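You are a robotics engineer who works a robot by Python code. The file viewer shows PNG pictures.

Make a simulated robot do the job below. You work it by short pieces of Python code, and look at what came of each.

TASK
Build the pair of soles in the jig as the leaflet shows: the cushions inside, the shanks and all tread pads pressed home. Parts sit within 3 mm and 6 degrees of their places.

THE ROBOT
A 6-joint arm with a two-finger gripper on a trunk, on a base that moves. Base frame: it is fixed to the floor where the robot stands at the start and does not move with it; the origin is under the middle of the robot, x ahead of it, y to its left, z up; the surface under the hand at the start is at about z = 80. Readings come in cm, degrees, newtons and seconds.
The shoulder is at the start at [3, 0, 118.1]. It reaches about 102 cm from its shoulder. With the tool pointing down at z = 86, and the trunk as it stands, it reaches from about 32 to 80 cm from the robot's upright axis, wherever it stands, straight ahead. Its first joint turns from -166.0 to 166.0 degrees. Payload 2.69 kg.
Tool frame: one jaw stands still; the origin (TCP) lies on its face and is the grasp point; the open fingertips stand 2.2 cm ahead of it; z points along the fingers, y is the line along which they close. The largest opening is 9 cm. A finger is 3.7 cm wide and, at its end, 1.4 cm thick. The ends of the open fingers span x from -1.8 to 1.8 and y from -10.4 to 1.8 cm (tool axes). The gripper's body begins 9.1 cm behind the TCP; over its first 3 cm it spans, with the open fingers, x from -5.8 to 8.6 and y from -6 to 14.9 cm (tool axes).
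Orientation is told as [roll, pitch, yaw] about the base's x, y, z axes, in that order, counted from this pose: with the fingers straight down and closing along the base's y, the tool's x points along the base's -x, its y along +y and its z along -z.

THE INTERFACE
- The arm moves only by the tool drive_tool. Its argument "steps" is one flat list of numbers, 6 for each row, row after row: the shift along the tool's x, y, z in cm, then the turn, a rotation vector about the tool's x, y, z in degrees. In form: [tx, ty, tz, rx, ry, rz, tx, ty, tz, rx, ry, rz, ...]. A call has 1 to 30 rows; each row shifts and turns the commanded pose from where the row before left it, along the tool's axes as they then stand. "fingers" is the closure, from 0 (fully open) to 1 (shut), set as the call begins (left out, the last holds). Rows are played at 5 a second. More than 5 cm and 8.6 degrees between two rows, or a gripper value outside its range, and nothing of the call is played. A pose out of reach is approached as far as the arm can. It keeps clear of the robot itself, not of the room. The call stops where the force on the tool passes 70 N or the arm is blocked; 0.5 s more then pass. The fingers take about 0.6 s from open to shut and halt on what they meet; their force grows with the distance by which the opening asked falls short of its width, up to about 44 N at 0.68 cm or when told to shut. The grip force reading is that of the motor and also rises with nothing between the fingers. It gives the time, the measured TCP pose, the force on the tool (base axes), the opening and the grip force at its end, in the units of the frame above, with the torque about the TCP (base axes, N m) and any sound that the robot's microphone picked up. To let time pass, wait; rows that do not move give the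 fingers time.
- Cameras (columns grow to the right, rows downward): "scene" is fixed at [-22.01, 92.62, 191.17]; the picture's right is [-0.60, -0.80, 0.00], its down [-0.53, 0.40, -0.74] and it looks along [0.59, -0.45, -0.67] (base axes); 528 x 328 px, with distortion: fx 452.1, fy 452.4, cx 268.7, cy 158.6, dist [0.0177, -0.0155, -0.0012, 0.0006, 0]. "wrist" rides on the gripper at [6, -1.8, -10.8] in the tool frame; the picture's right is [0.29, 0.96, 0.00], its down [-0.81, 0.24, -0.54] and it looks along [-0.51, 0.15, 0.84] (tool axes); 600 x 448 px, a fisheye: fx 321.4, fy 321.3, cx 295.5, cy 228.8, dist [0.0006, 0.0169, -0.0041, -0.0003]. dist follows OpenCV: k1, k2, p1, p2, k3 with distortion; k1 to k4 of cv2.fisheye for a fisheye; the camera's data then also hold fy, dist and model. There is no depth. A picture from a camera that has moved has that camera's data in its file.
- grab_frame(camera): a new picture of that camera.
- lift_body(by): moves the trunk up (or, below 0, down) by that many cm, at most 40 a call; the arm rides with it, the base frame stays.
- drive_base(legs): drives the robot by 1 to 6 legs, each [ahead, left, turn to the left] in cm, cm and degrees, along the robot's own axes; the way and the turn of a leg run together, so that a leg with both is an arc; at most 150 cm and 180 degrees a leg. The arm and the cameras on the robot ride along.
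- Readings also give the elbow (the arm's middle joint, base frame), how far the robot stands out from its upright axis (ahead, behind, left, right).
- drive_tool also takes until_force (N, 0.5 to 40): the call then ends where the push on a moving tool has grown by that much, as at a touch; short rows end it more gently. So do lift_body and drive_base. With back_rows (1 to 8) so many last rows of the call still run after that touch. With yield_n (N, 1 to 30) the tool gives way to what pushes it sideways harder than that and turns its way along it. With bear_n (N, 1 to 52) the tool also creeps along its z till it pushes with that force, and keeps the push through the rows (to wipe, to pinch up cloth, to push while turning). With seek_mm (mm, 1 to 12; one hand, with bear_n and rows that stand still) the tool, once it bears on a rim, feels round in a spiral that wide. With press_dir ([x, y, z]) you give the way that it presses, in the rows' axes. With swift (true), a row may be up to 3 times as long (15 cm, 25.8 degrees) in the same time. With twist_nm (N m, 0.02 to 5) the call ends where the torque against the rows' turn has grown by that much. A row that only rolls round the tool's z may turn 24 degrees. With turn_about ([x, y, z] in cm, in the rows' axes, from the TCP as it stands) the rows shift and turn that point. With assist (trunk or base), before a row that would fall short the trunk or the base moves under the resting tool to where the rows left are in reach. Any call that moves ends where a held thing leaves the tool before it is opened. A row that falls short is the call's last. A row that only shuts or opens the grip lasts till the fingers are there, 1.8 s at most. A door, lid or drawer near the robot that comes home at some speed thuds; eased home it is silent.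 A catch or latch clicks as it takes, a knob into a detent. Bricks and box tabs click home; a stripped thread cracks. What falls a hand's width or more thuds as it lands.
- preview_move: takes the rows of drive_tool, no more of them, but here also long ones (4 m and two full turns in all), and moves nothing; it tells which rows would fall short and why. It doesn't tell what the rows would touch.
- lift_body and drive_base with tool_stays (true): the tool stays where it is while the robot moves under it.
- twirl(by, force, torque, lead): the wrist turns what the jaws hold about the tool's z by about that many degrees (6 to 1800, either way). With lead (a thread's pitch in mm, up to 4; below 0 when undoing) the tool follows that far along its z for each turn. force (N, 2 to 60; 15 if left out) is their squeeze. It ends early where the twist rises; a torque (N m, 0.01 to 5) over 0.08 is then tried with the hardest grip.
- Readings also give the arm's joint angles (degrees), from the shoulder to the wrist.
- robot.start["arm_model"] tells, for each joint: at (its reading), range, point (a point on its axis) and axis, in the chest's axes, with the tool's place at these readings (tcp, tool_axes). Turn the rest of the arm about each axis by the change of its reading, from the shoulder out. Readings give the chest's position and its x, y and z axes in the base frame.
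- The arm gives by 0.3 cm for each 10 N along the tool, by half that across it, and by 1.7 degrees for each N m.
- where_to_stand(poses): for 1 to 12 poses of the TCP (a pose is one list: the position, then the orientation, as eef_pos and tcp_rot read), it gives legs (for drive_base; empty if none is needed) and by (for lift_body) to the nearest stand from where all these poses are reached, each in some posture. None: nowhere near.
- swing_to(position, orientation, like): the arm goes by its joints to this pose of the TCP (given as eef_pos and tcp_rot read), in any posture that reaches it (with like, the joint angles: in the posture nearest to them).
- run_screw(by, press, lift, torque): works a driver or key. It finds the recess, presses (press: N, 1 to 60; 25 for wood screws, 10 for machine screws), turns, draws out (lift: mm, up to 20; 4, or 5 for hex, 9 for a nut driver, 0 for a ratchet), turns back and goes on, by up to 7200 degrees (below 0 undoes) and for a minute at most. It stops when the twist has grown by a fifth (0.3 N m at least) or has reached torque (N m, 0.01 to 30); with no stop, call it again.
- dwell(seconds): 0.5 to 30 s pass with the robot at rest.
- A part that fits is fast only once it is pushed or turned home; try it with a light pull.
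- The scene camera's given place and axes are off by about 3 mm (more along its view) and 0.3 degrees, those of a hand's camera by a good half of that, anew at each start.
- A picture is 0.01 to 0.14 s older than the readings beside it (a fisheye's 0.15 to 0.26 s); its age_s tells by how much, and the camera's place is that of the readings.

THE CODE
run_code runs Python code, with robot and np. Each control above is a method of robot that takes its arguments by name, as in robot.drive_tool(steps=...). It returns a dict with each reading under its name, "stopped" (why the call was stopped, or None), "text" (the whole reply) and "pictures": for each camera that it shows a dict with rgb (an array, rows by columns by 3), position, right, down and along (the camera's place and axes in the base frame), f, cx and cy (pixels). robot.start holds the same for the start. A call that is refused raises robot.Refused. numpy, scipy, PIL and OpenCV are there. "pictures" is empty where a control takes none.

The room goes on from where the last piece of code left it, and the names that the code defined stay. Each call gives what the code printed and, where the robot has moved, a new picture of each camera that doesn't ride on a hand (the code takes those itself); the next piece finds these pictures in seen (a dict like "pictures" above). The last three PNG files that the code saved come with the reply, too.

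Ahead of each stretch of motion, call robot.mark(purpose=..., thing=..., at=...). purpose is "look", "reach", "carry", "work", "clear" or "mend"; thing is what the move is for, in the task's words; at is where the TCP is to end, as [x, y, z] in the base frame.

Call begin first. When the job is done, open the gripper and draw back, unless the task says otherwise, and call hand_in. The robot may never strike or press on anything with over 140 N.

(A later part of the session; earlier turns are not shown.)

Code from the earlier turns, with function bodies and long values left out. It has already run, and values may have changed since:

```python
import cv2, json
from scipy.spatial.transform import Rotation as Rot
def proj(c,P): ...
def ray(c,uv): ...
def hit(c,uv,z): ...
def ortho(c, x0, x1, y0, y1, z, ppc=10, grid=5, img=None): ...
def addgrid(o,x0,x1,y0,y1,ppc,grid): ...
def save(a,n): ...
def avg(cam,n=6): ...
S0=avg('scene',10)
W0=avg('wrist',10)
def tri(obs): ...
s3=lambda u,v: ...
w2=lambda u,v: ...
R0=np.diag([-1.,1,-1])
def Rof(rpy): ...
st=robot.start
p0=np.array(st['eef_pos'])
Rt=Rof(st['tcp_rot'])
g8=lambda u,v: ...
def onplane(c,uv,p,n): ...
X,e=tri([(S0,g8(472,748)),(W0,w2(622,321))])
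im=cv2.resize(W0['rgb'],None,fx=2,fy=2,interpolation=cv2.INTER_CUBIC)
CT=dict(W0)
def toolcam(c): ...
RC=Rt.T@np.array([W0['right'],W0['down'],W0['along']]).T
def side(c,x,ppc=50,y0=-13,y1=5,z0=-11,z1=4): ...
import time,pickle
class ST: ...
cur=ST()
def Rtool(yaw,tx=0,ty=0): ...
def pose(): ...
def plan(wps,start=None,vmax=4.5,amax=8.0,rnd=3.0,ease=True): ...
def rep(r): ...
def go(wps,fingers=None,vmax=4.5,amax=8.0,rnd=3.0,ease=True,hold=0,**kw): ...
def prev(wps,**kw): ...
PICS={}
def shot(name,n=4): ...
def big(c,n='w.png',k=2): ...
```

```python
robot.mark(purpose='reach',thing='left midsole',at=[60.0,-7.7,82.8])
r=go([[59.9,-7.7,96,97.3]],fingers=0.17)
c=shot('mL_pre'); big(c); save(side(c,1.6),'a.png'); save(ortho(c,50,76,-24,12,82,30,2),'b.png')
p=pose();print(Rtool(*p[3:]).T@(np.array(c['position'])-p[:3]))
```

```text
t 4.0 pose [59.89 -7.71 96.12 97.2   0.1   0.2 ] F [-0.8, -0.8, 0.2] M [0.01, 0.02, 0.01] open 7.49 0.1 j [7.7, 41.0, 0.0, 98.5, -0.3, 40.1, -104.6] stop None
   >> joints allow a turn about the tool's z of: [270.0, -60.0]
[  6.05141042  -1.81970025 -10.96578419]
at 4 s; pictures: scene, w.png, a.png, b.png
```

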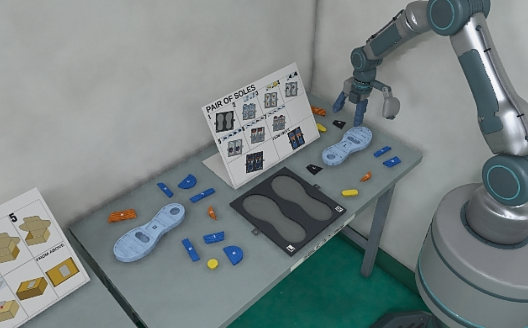

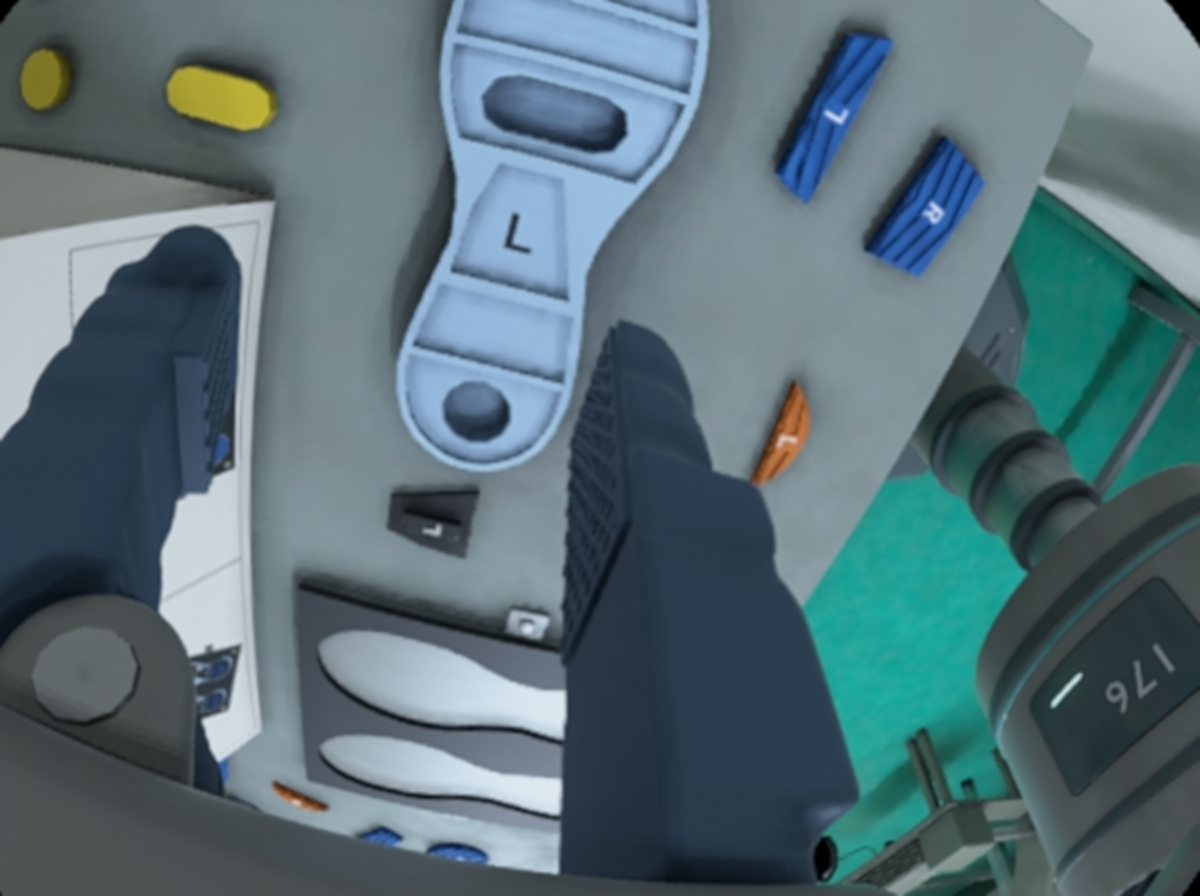

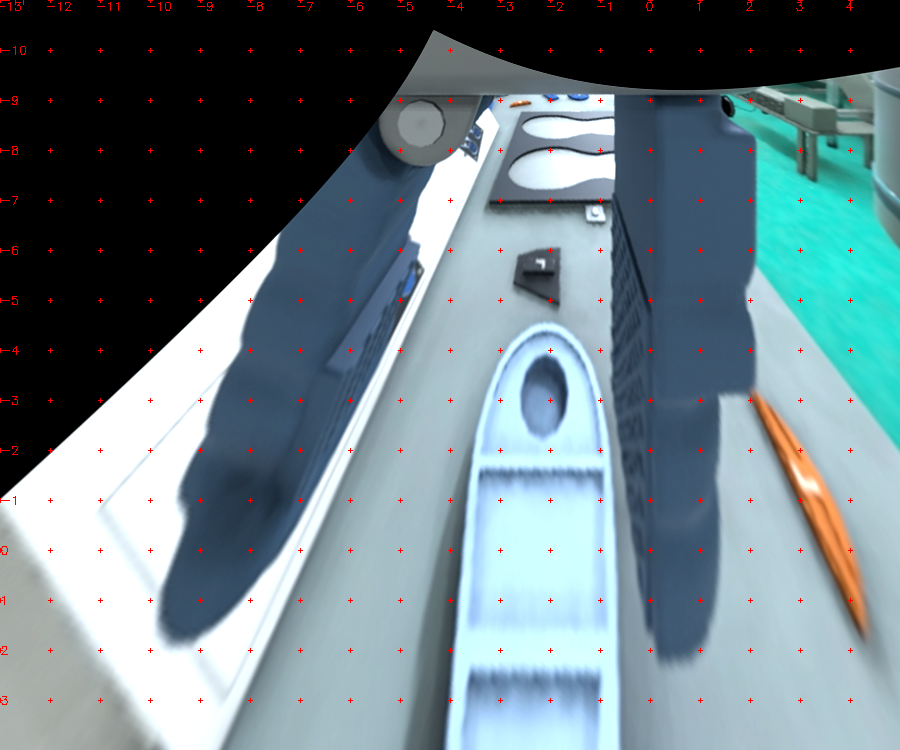

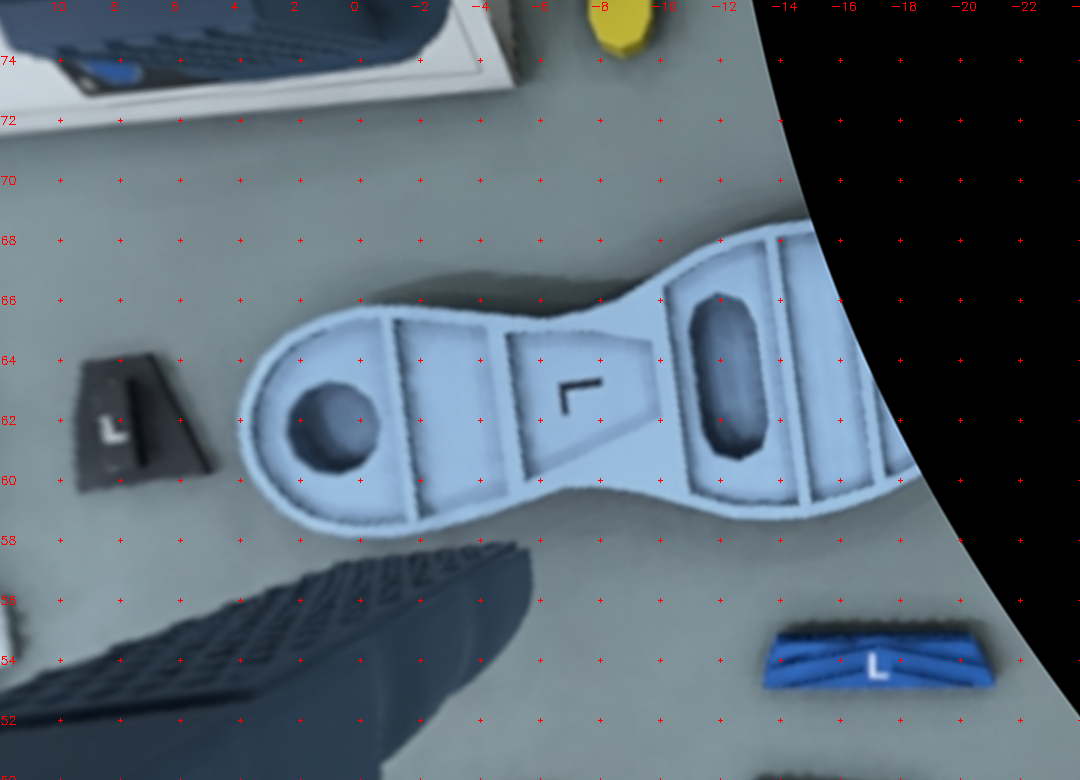

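```python
S1=avg('scene',10); c=PICS['mL_pre']; p=pose(); Rt=Rtool(*p[3:])
def crop(c,u0,u1,v0,v1,k,pts=(),gain=1):
    im=cv2.resize(c['rgb'][v0:v1,u0:u1],None,fx=k,fy=k,interpolation=cv2.INTER_CUBIC); im=np.clip(im*float(gain),0,255).astype(np.uint8)
    for P in pts:
        uv=(proj(c,P)-[u0,v0]+.5)*k-.5; cv2.circle(im,tuple(int(round(a)) for a in uv),2,(255,0,0),-1)
    return im
pts=[p[:3]+Rt@np.array(P) for P in [(1.6,0,2.2),(-1.6,0,2.2),(1.6,1.2,2.2),(-1.6,1.2,2.2),(1.6,-9.3,1.85),(-1.6,-9.3,1.85),(-1.6,-7.3,-.4),(1.6,-7.3,-.4),(-1.6,-4.4,-8.7)]]
save(crop(S1,320,410,60,140,12,pts,1.3),'a.png')
save(np.hstack([crop(W0,0,140,90,330,4,gain=1.5),crop(c,0,140,90,330,4,gain=2.5)]),'b.png')
```

```text
at 4 s; pictures: a.png, b.png
```

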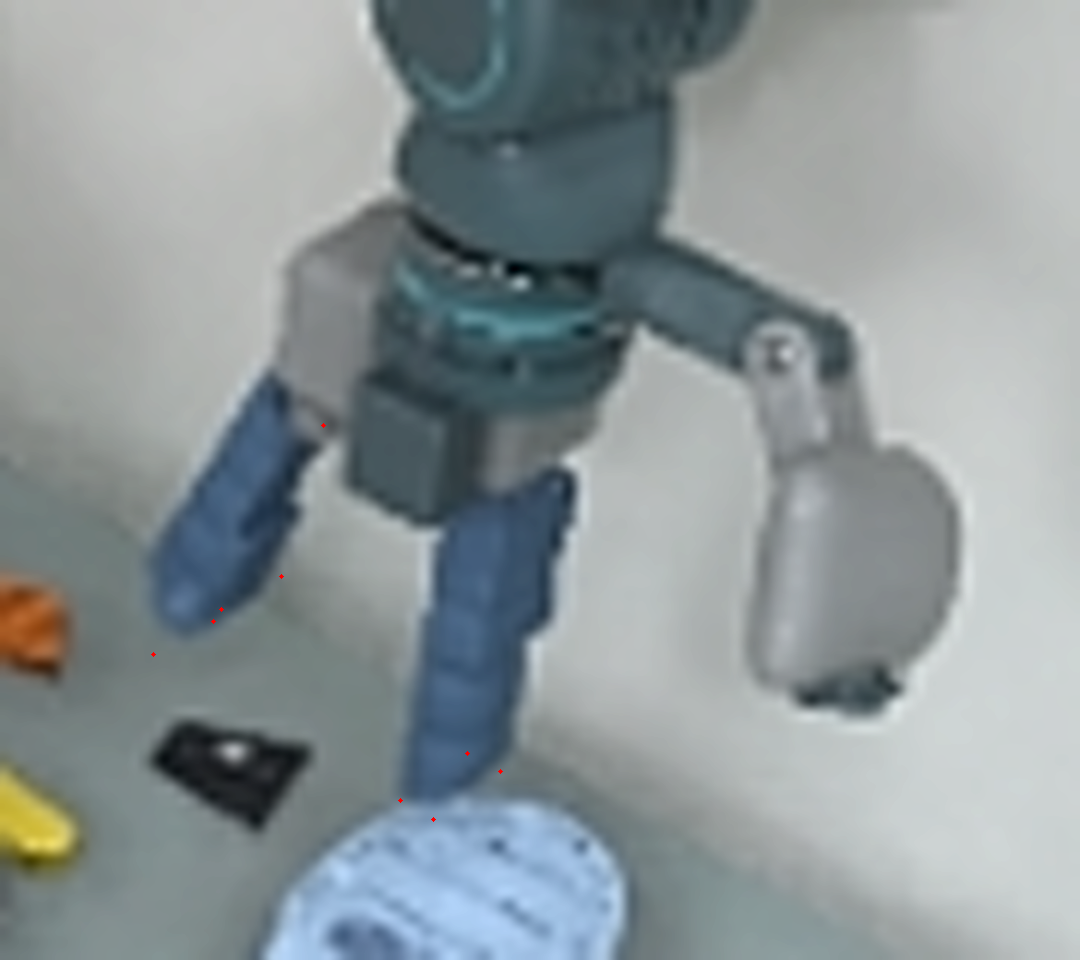

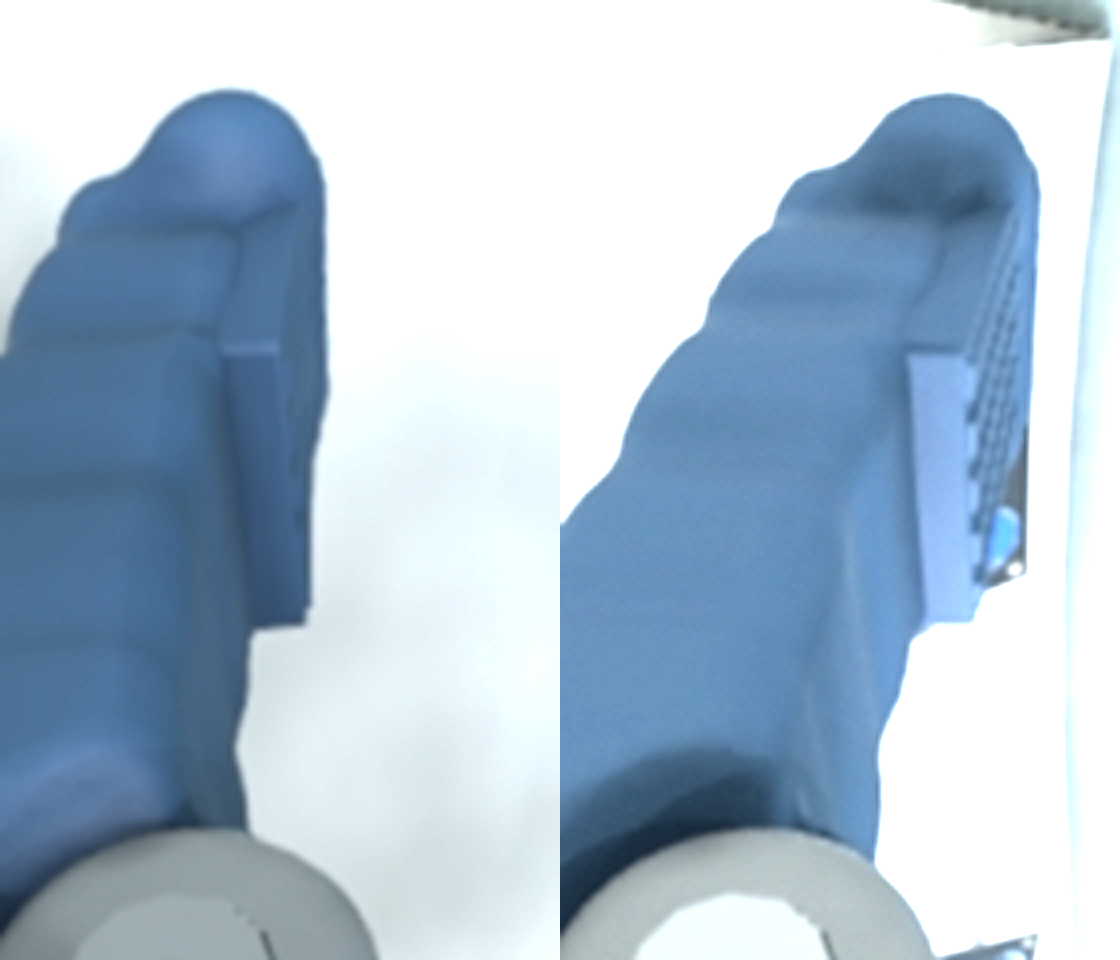

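```python
from scipy.optimize import least_squares
from scipy import ndimage as ndi
def fitcone(c,pts):
    d=ray(toolcam(c),pts); 
    n=np.linalg.lstsq(d,np.ones(len(d)),rcond=None)[0]; a=np.arccos(1/np.linalg.norm(n)); n/=np.linalg.norm(n)
    return n,a,np.round((np.arccos(d@n)-a)*321,2)
f=lambda L,off:[((u-off+.5)/4-.5,90+(v+.5)/4-.5) for u,v in L]
A=fitcone(W0,f([(152,135),(185,102),(230,91),(275,103),(305,132),(324,180)],0))
B=fitcone(PICS['mL_pre'],f([(872,138),(905,105),(948,95),(990,106),(1020,138),(1038,185)],560))
for n,a,e in (A,B):
    print(n,a,e)
    for r in (.7,.8,.9,1.0): print(r,np.round(np.array([6,-1.8,-10.8])+n*r/np.sin(a),2))
d=ray(toolcam(W0),[w2(87,675)])[0]
for x in (1.6,2,2.4,2.8): print(np.round(np.array([6,-1.8,-10.8])+d*(x-6)/d[0],2))
```

```text
[-0.35002907 -0.58805727  0.72915588] 0.0722624028340623 [-0.29  0.39  0.08 -0.11 -0.33  0.26]
0.7 [ 2.61 -7.5  -3.73]
0.8 [ 2.12 -8.32 -2.72]
0.9 [ 1.64 -9.13 -1.71]
1.0 [ 1.15 -9.94 -0.7 ]
[-0.35347157 -0.49040937  0.79659055] 0.06950076585930902 [-0.33  0.39  0.14  0.01 -0.63  0.4 ]
0.7 [ 2.44 -6.74 -2.77]
0.8 [ 1.93 -7.45 -1.62]
0.9 [ 1.42 -8.16 -0.48]
1.0 [ 0.91 -8.86  0.67]
[ 1.6  -4.54 -8.54]
[ 2.   -4.29 -8.75]
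[ 2.4  -4.04 -8.95]
[ 2.8  -3.79 -9.16]
at 4 s; pictures: none, as the robot has not moved
```

```python
r=go([[59.25,-7.25,84.8,95.5]])
c=shot('mL_low'); big(c,'a.png'); save(ortho(c,54,72,-18,6,82,40,1),'b.png')
```

```text
t 5.1 pose [59.23 -7.05 84.94 95.4  -0.2  -0.5 ] F [0.4, 0.0, -0.3] M [0.02, -0.01, -0.01] open 7.49 0.1 j [7.3, 52.5, 0.0, 98.2, 0.8, 29.4, -103.4] stop None
   >> joints allow a turn about the tool's z of: [270.0, -70.0]
at 5 s; pictures: scene, a.png, b.png
```

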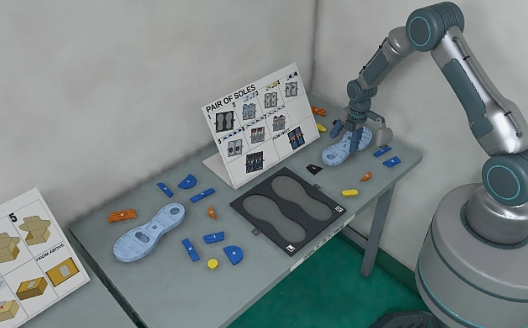

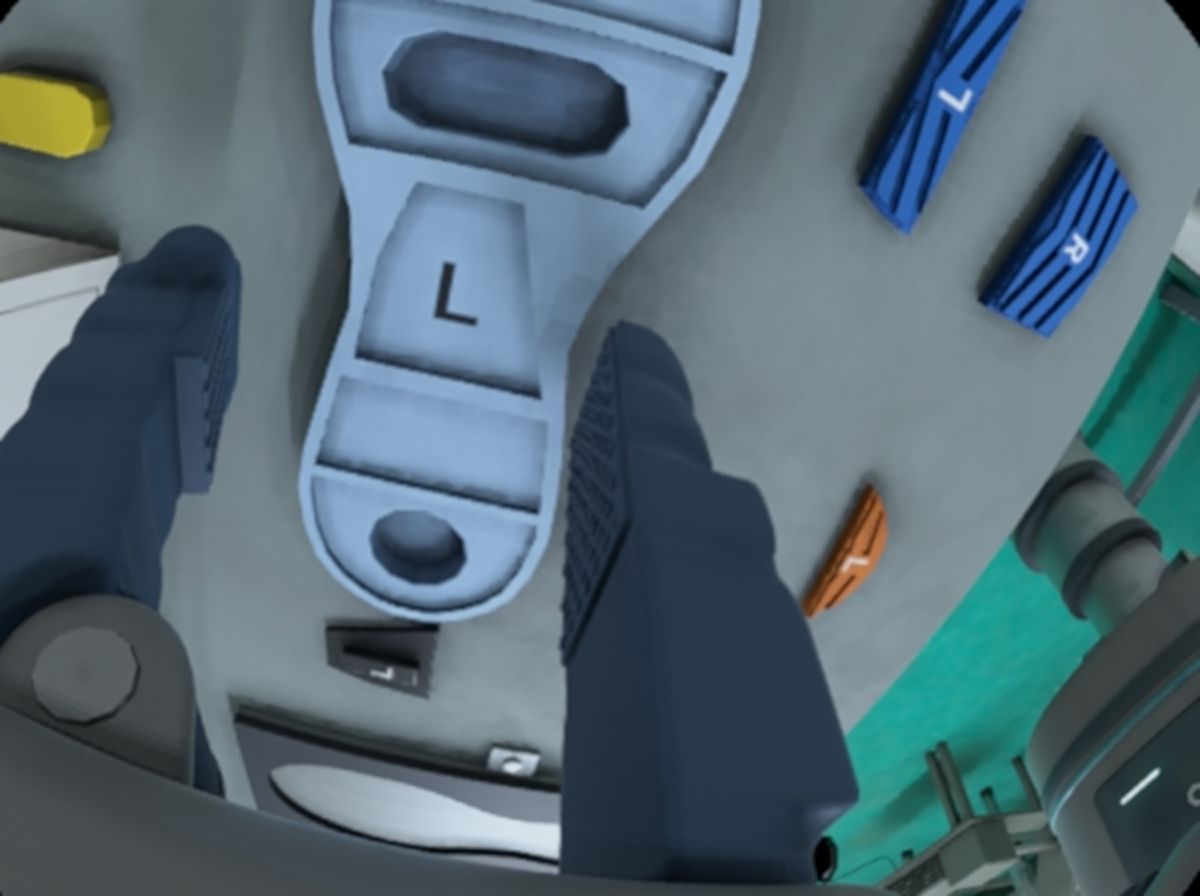

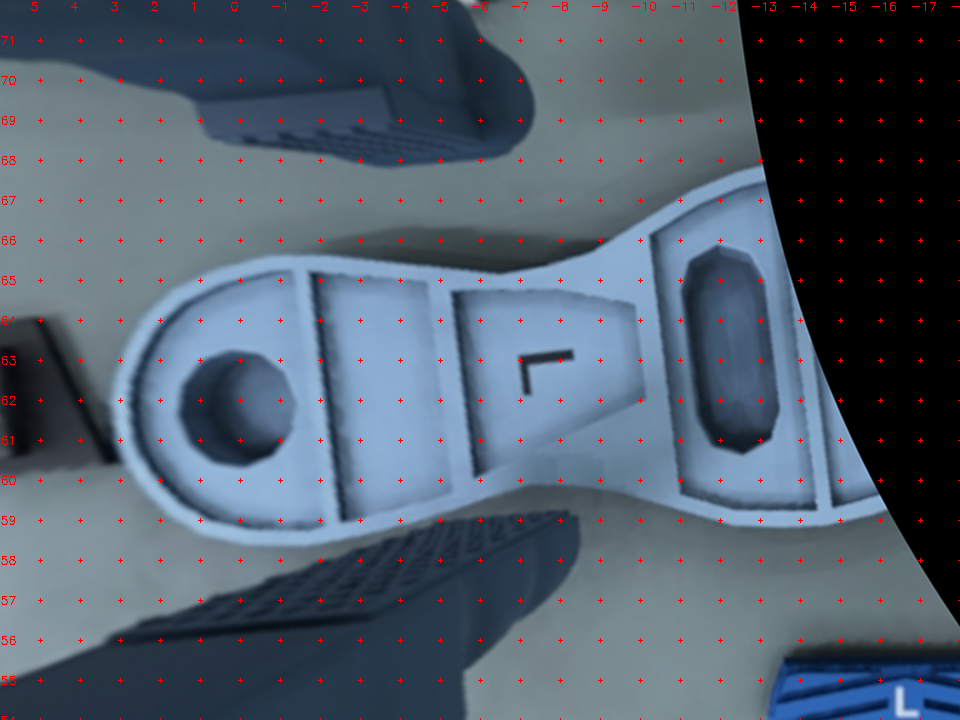

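```python
for k in PICS: print(k,PICS[k]['position'],PICS[k]['age_s'],np.round(PICS[k]['pose'],2),np.round(Rtool(*PICS[k]['pose'][3:]).T@(np.array(PICS[k]['position'])-PICS[k]['pose'][:3]),2))
g=robot.grab_frame(camera='wrist');print(g['text'],g['taken']);d=g['pictures']['wrist'];print(d['position'],d['age_s'],np.abs(d['rgb'].astype(float)-PICS['mL_low']['rgb']).mean())
a,b=PICS['mL_pre'],PICS['mL_low']
for nm,u1,u2 in [('shankrec a',(451,272),(355,358)),('shankrec b',(569,302),(541,399)),('band corner',(634,184),(643,209)),('band c2',(459,138),(349,142)),('heel rib',(414,346),(316,464)),('leaflet',(274,201),(120,255)),('jig',(299,585),(238,718)),('strip',(806,203),(907,234)),('rect',(919,276),(1046,337))]:
    print(nm,tri([(a,w2(*u1)),(b,w2(*u2))]))
```

```text
w0 [ 42.64 -17.12 123.78] 0.215 [ 4.8460e+01 -1.5260e+01  1.1276e+02  0.0000e+00  0.0000e+00  1.0000e-01] [  5.84  -1.86 -11.01]
mL_pre [ 62.43 -13.45 107.11] 0.224 [59.89 -7.71 96.12 97.2   0.1   0.2 ] [  6.05  -1.82 -10.97]
mL_low [ 61.64 -12.99  95.74] 0.232 [59.23 -7.05 84.94 95.4  -0.2  -0.5 ] [  6.05  -1.8  -10.86]
taken 
[ 61.64 -12.99  95.74] 0.232 0.8234375
shankrec a (array([65.06070545, -4.19673334, 80.12727067]), [array([-0.41, -0.34]), array([0.7 , 0.51])])
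shankrec b (array([59.75093849, -4.82908328, 79.97453759]), [array([-0.67, -0.06]), array([1.09, 0.07])])
band corner (array([ 59.30638647, -10.7174199 ,  79.74821508]), [array([-0.24,  0.46]), array([ 0.42, -0.74])])
band c2 (array([66.79229982, -9.80814541, 79.88294033]), [array([-0.06, -0.36]), array([0.16, 0.64])])
heel rib (array([65.56474172, -0.21546931, 80.17537954]), [array([-0.62, -0.48]), array([0.99, 0.66])])
leaflet (array([74.88167491, -3.80055326, 77.88708545]), [array([-0.13, -0.38]), array([0.25, 0.56])])
jig (array([68.70169081, 19.36973921, 79.04524069]), [array([-0.32, -0.16]), array([0.42, 0.14])])
strip (array([ 51.48951726, -13.34068612,  77.77608312]), [array([-0.19,  0.92]), array([ 0.32, -1.38])])
rect (array([ 43.95216769, -13.13179309,  77.4112418 ]), [array([-0.49,  1.25]), array([ 0.74, -1.74])])
at 5 s; pictures: none, as the robot has not moved
```

```python
r=robot.dwell(seconds=0.5);cur.r=r;rep(r)
old=PICS['mL_low'];c=shot('mL_low2');print(c['position'],c['age_s'],np.abs(c['rgb'].astype(float)-old['rgb']).mean())
big(c,'a.png'); save(ortho(c,54,72,-18,6,82,40,1),'b.png')
```

```text
t 5.6 pose [59.22 -7.2  85.   95.4  -0.1  -0.4 ] F [-1.1, 0.1, 0.5] M [-0.01, -0.01, -0.02] open 7.49 0.0 j [7.4, 52.4, 0.0, 98.2, 0.8, 29.4, -103.5] stop None
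   >> mean force: [0.0, 0.37, 0.05]
[ 61.71 -12.94  95.86] 0.241 11.843802083333333
at 6 s; pictures: scene, a.png, b.png
```

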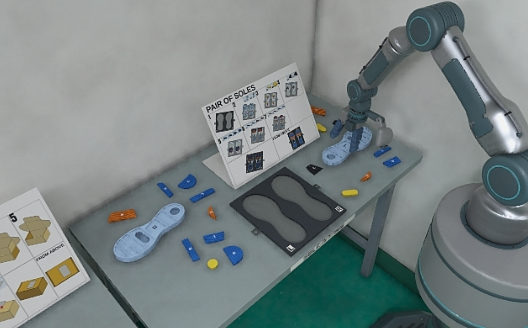

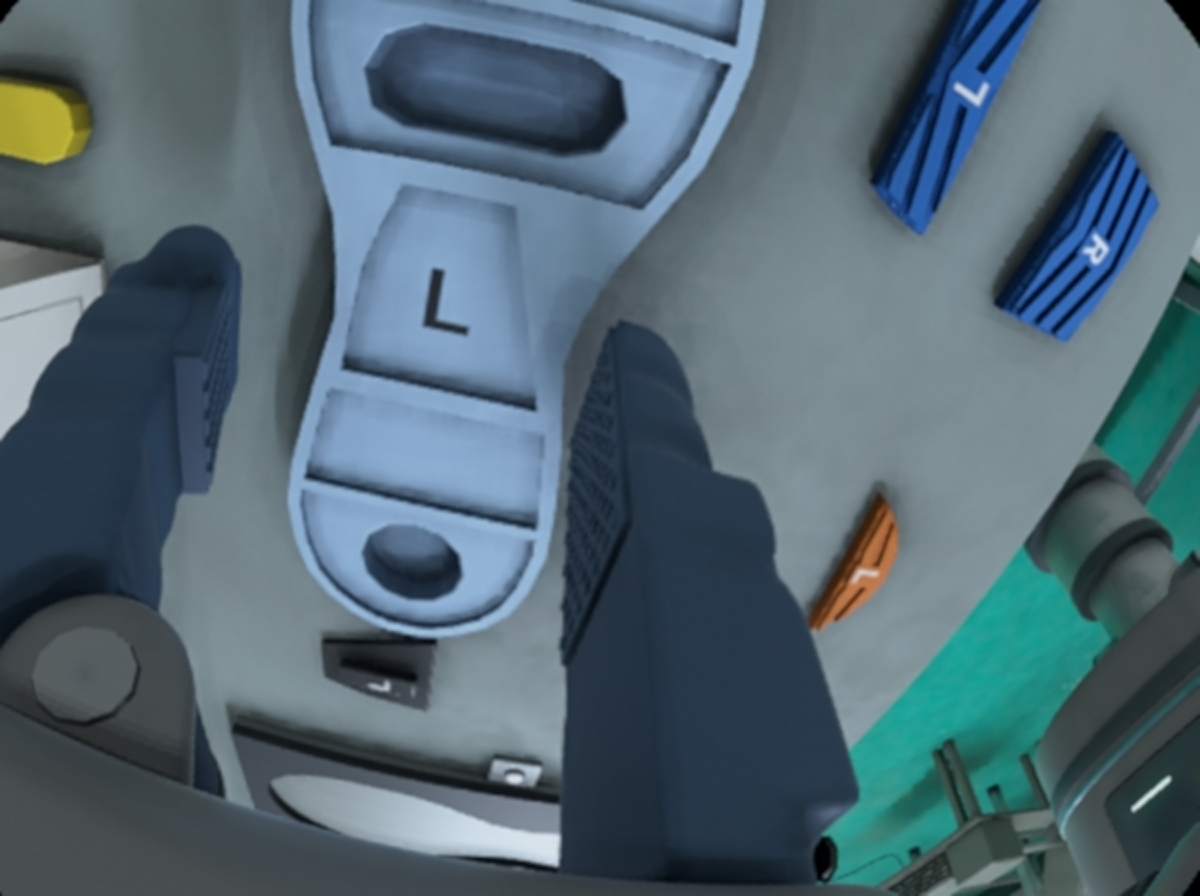

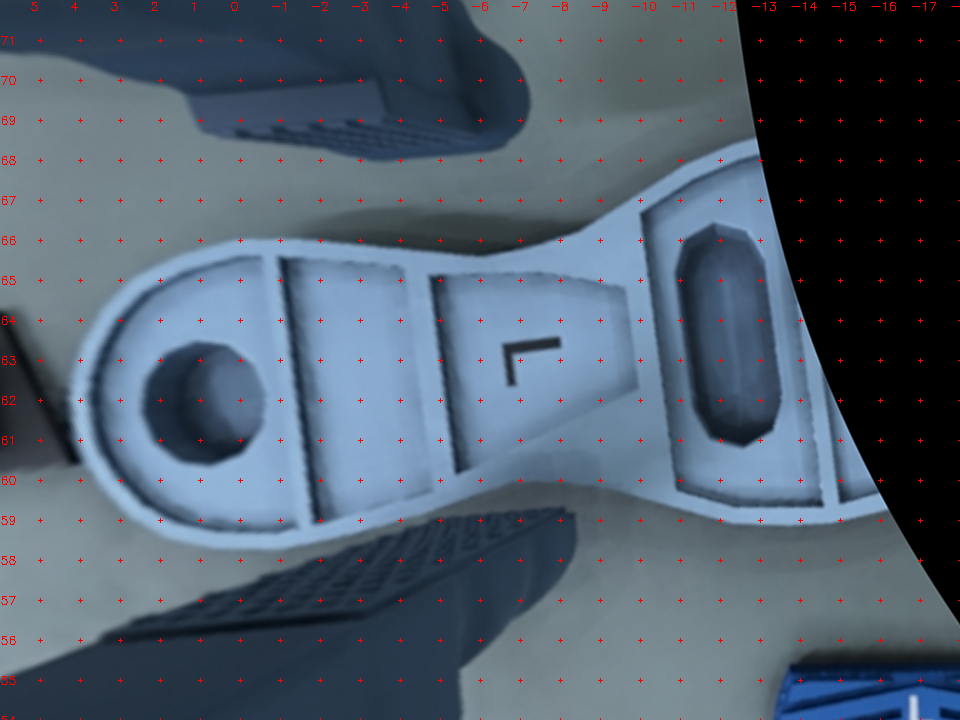

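```python
del PICS['mL_low']
def shot(name,n=3):
    c=avg('wrist',n); c['pose']=pose(); c['opening']=cur.r['opening']; c['base']=cur.r['robot x, y, heading']; c['j']=cur.r['joint angles']; PICS[name]=c
    pickle.dump(PICS,open('pics.pkl','wb')); return c
def rel(d,rot=(0,0,0),n=None,fingers=None,hold=0,**kw):
    # shift d in base axes, turn rot (deg, tool axes), relative to the commanded pose
    p=pose();R=Rtool(*p[3:]);t=R.T@np.array(d,float)
    n=n or max(1,int(np.ceil(max(np.linalg.norm(t)/2,np.linalg.norm(rot)/4))))
    rows=[];Rr=Rot.from_rotvec(np.radians(rot)/n).as_matrix()
    for i in range(n): rows.append(np.r_[t/n,np.array(rot)/n]); t=Rr.T@t
    rows+= [np.zeros(6)]*hold
    if fingers is not None: kw['fingers']=float(fingers)
    r=robot.drive_tool(steps=[float(x) for x in np.ravel(rows)],**kw);cur.r=r;cur.yaw=pose()[3];rep(r);return r
def grip(f,hold=3): 
    r=robot.drive_tool(steps=[0.]*6*hold,fingers=float(f));cur.r=r;rep(r);return r
r=rel([0.3,0,-2.35],n=4,until_force=6)
r=grip(0.5,4)
c=shot('mL_grip'); big(c,'a.png'); save(side(c,1.8),'b.png')
```

```text
t 7.0 pose [59.52 -7.17 82.54 95.4  -0.1  -0.5 ] F [0.7, -0.4, 0.0] M [-0.01, 0.0, -0.01] open 7.49 0.1 j [7.4, 55.5, 0.0, 96.7, 0.9, 27.8, -103.6] stop None
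   >> joints allow a turn about the tool's z of: [270.0, -70.0]
t 8.3 pose [59.52 -7.12 82.52 95.4   0.3  -0.2 ] F [-0.6, -0.8, -0.1] M [-0.16, -0.08, -0.09] open 5.97 43.7 j [7.2, 55.3, 0.0, 97.1, 0.5, 27.1, -103.1] stop None
   >> mean force: [-0.23, 0.01, 0.27]
   >> joints allow a turn about the tool's z of: [270.0, -70.0]
at 8 s; pictures: scene, a.png, b.png
```

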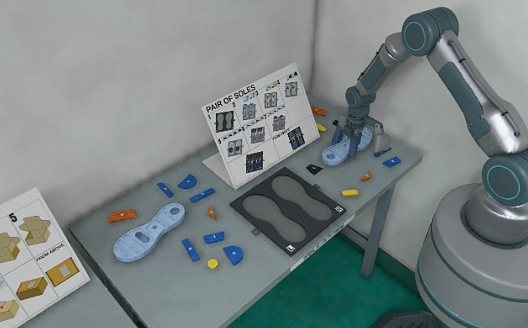

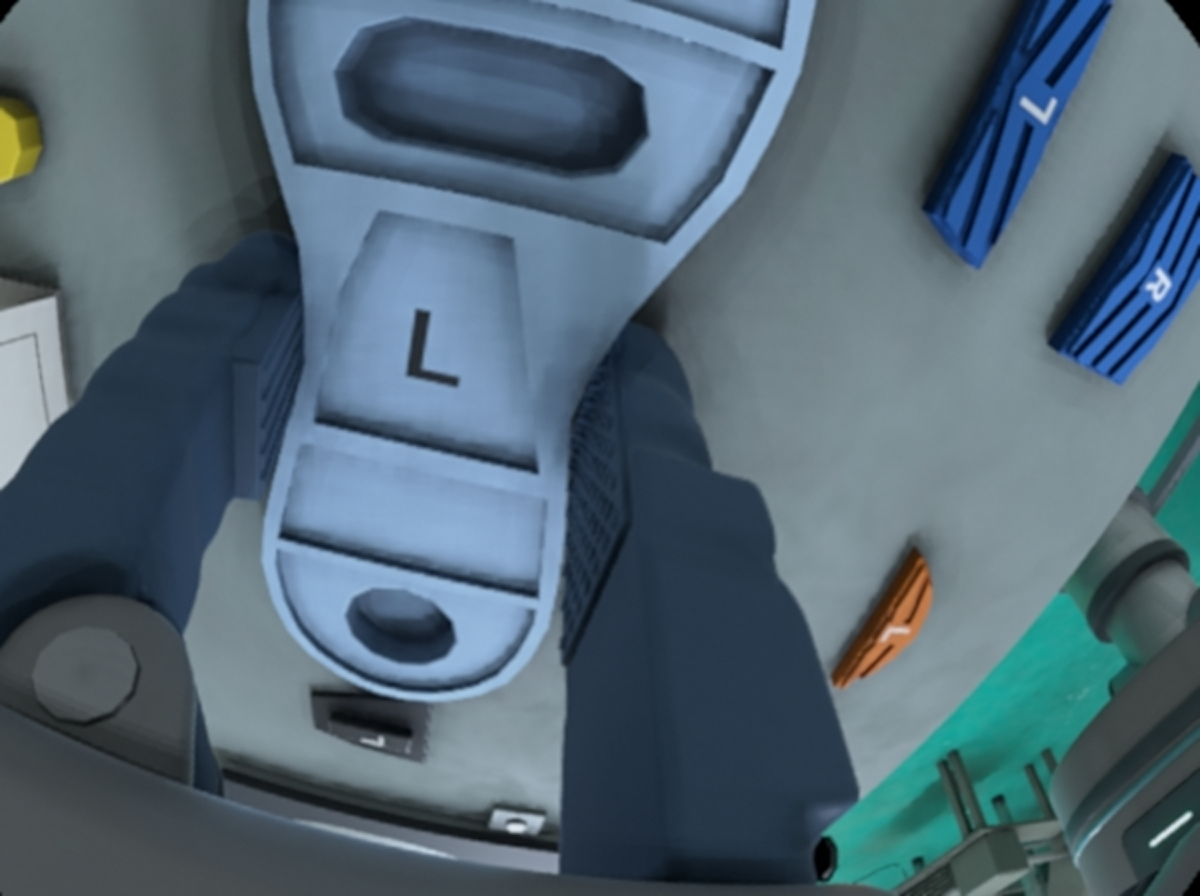

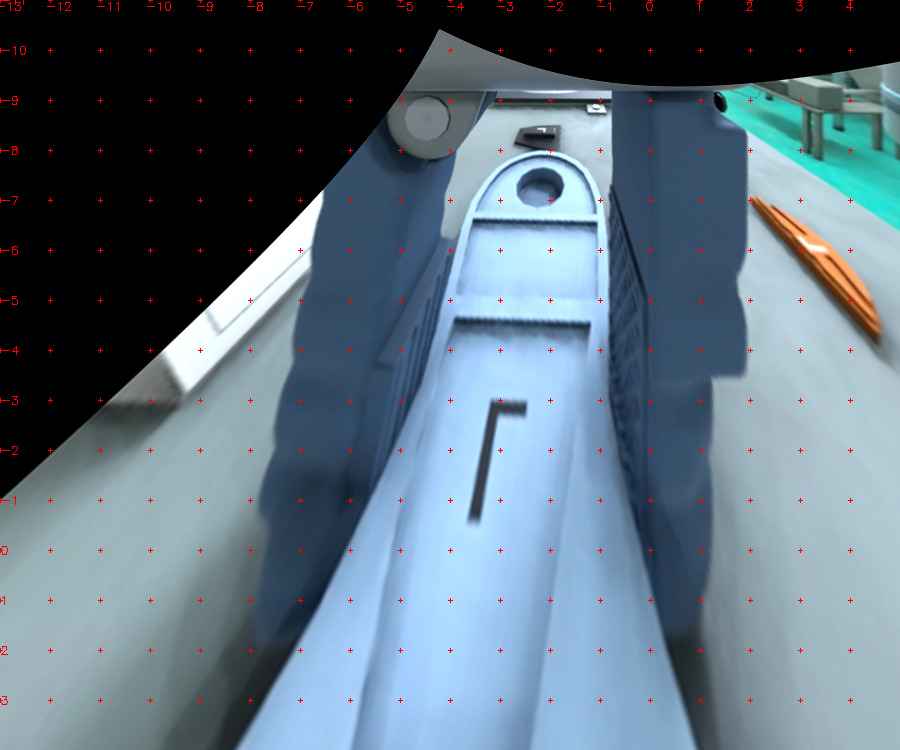

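```python
robot.mark(purpose='carry',thing='left midsole',at=[51.2,30.1,82.9])
r=go([[59.4,-7.1,89,96],[53,12,94,184.9]],hold=2)
c=shot('mL_way'); big(c,'a.png'); save(ortho(c,34,72,8,46,81,25,2),'b.png')
```

```text
t 12.7 pose [ 52.8   11.96  94.13 184.9   -0.    -0.4 ] F [-0.1, 0.7, -0.4] M [0.02, -0.01, -0.01] open 5.97 43.9 j [-13.4, 37.6, 0.0, 110.3, 0.2, 32.3, -171.6] stop None
   >> mean force: [0.07, 0.05, -0.53]
   >> joints allow a turn about the tool's z of: [340.0, 0.0]
at 13 s; pictures: scene, a.png, b.png
```

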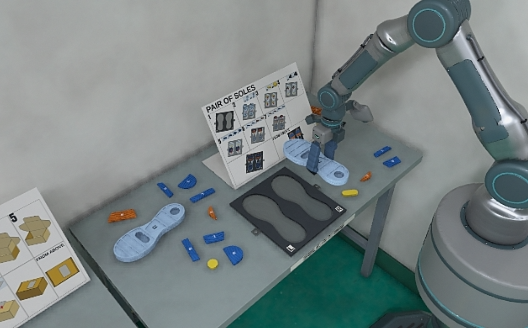

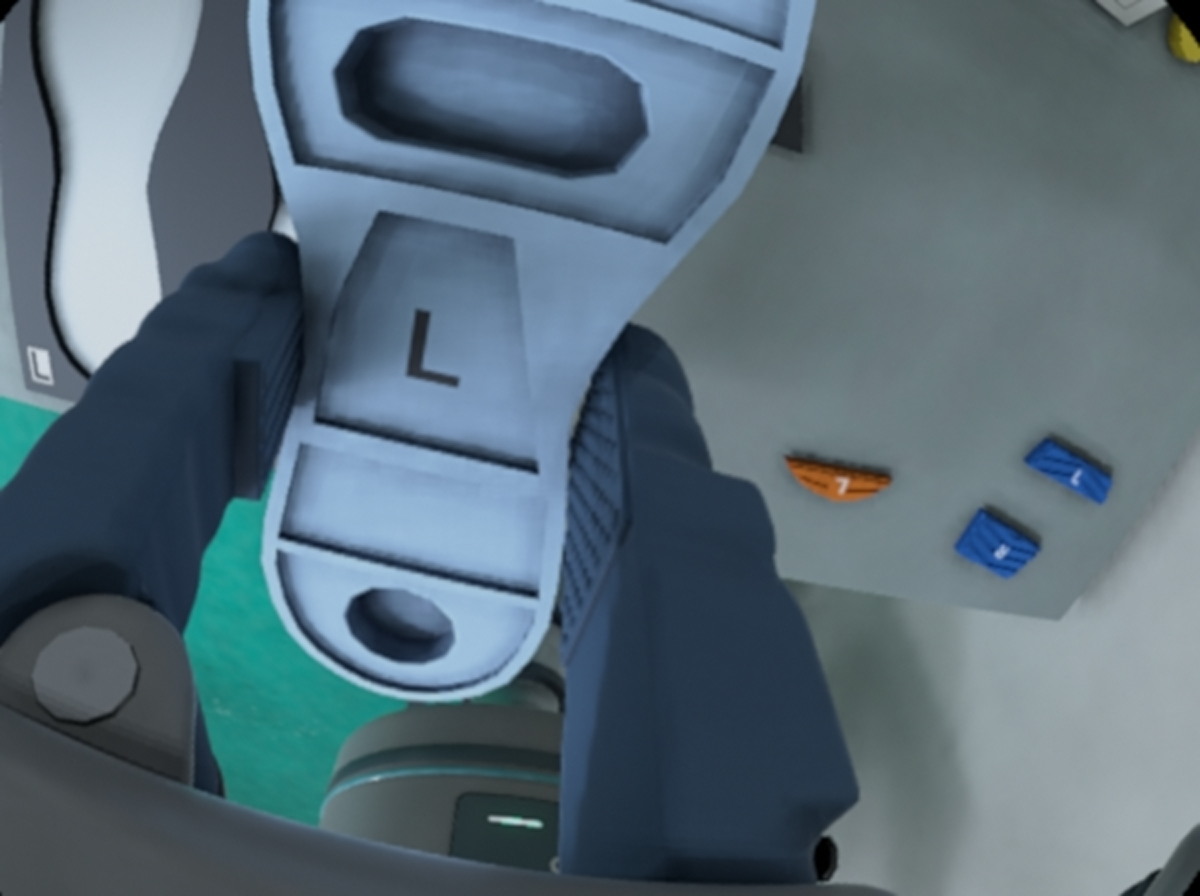

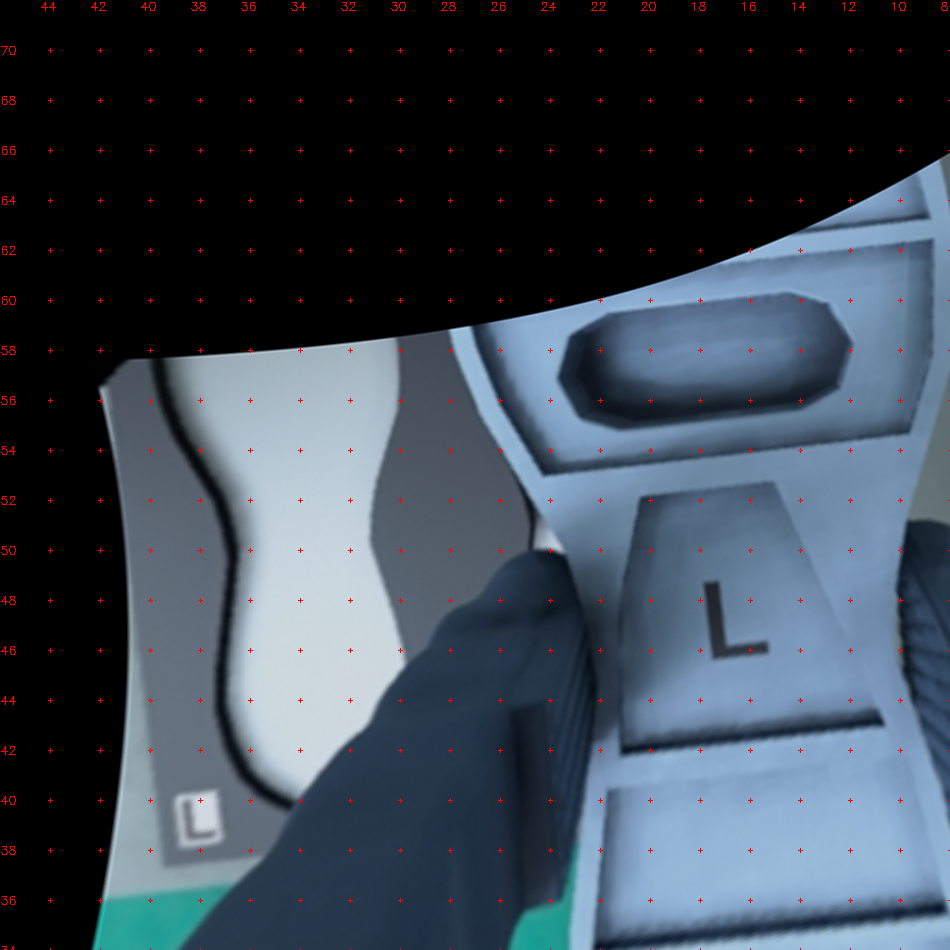

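```python
ims=[ortho(c,36,70,26,44,81,30,2) for c in (S0,W0,PICS['mL_way'])]
save(np.clip(np.hstack(ims)*1.4,0,255).astype(np.uint8),'a.png')
ims=[ortho(c,56,71,-24,6,82,40,2) for c in (W0,PICS['mL_grip'])]
save(np.vstack(ims),'b.png')
```

```text
at 13 s; pictures: a.png, b.png
```

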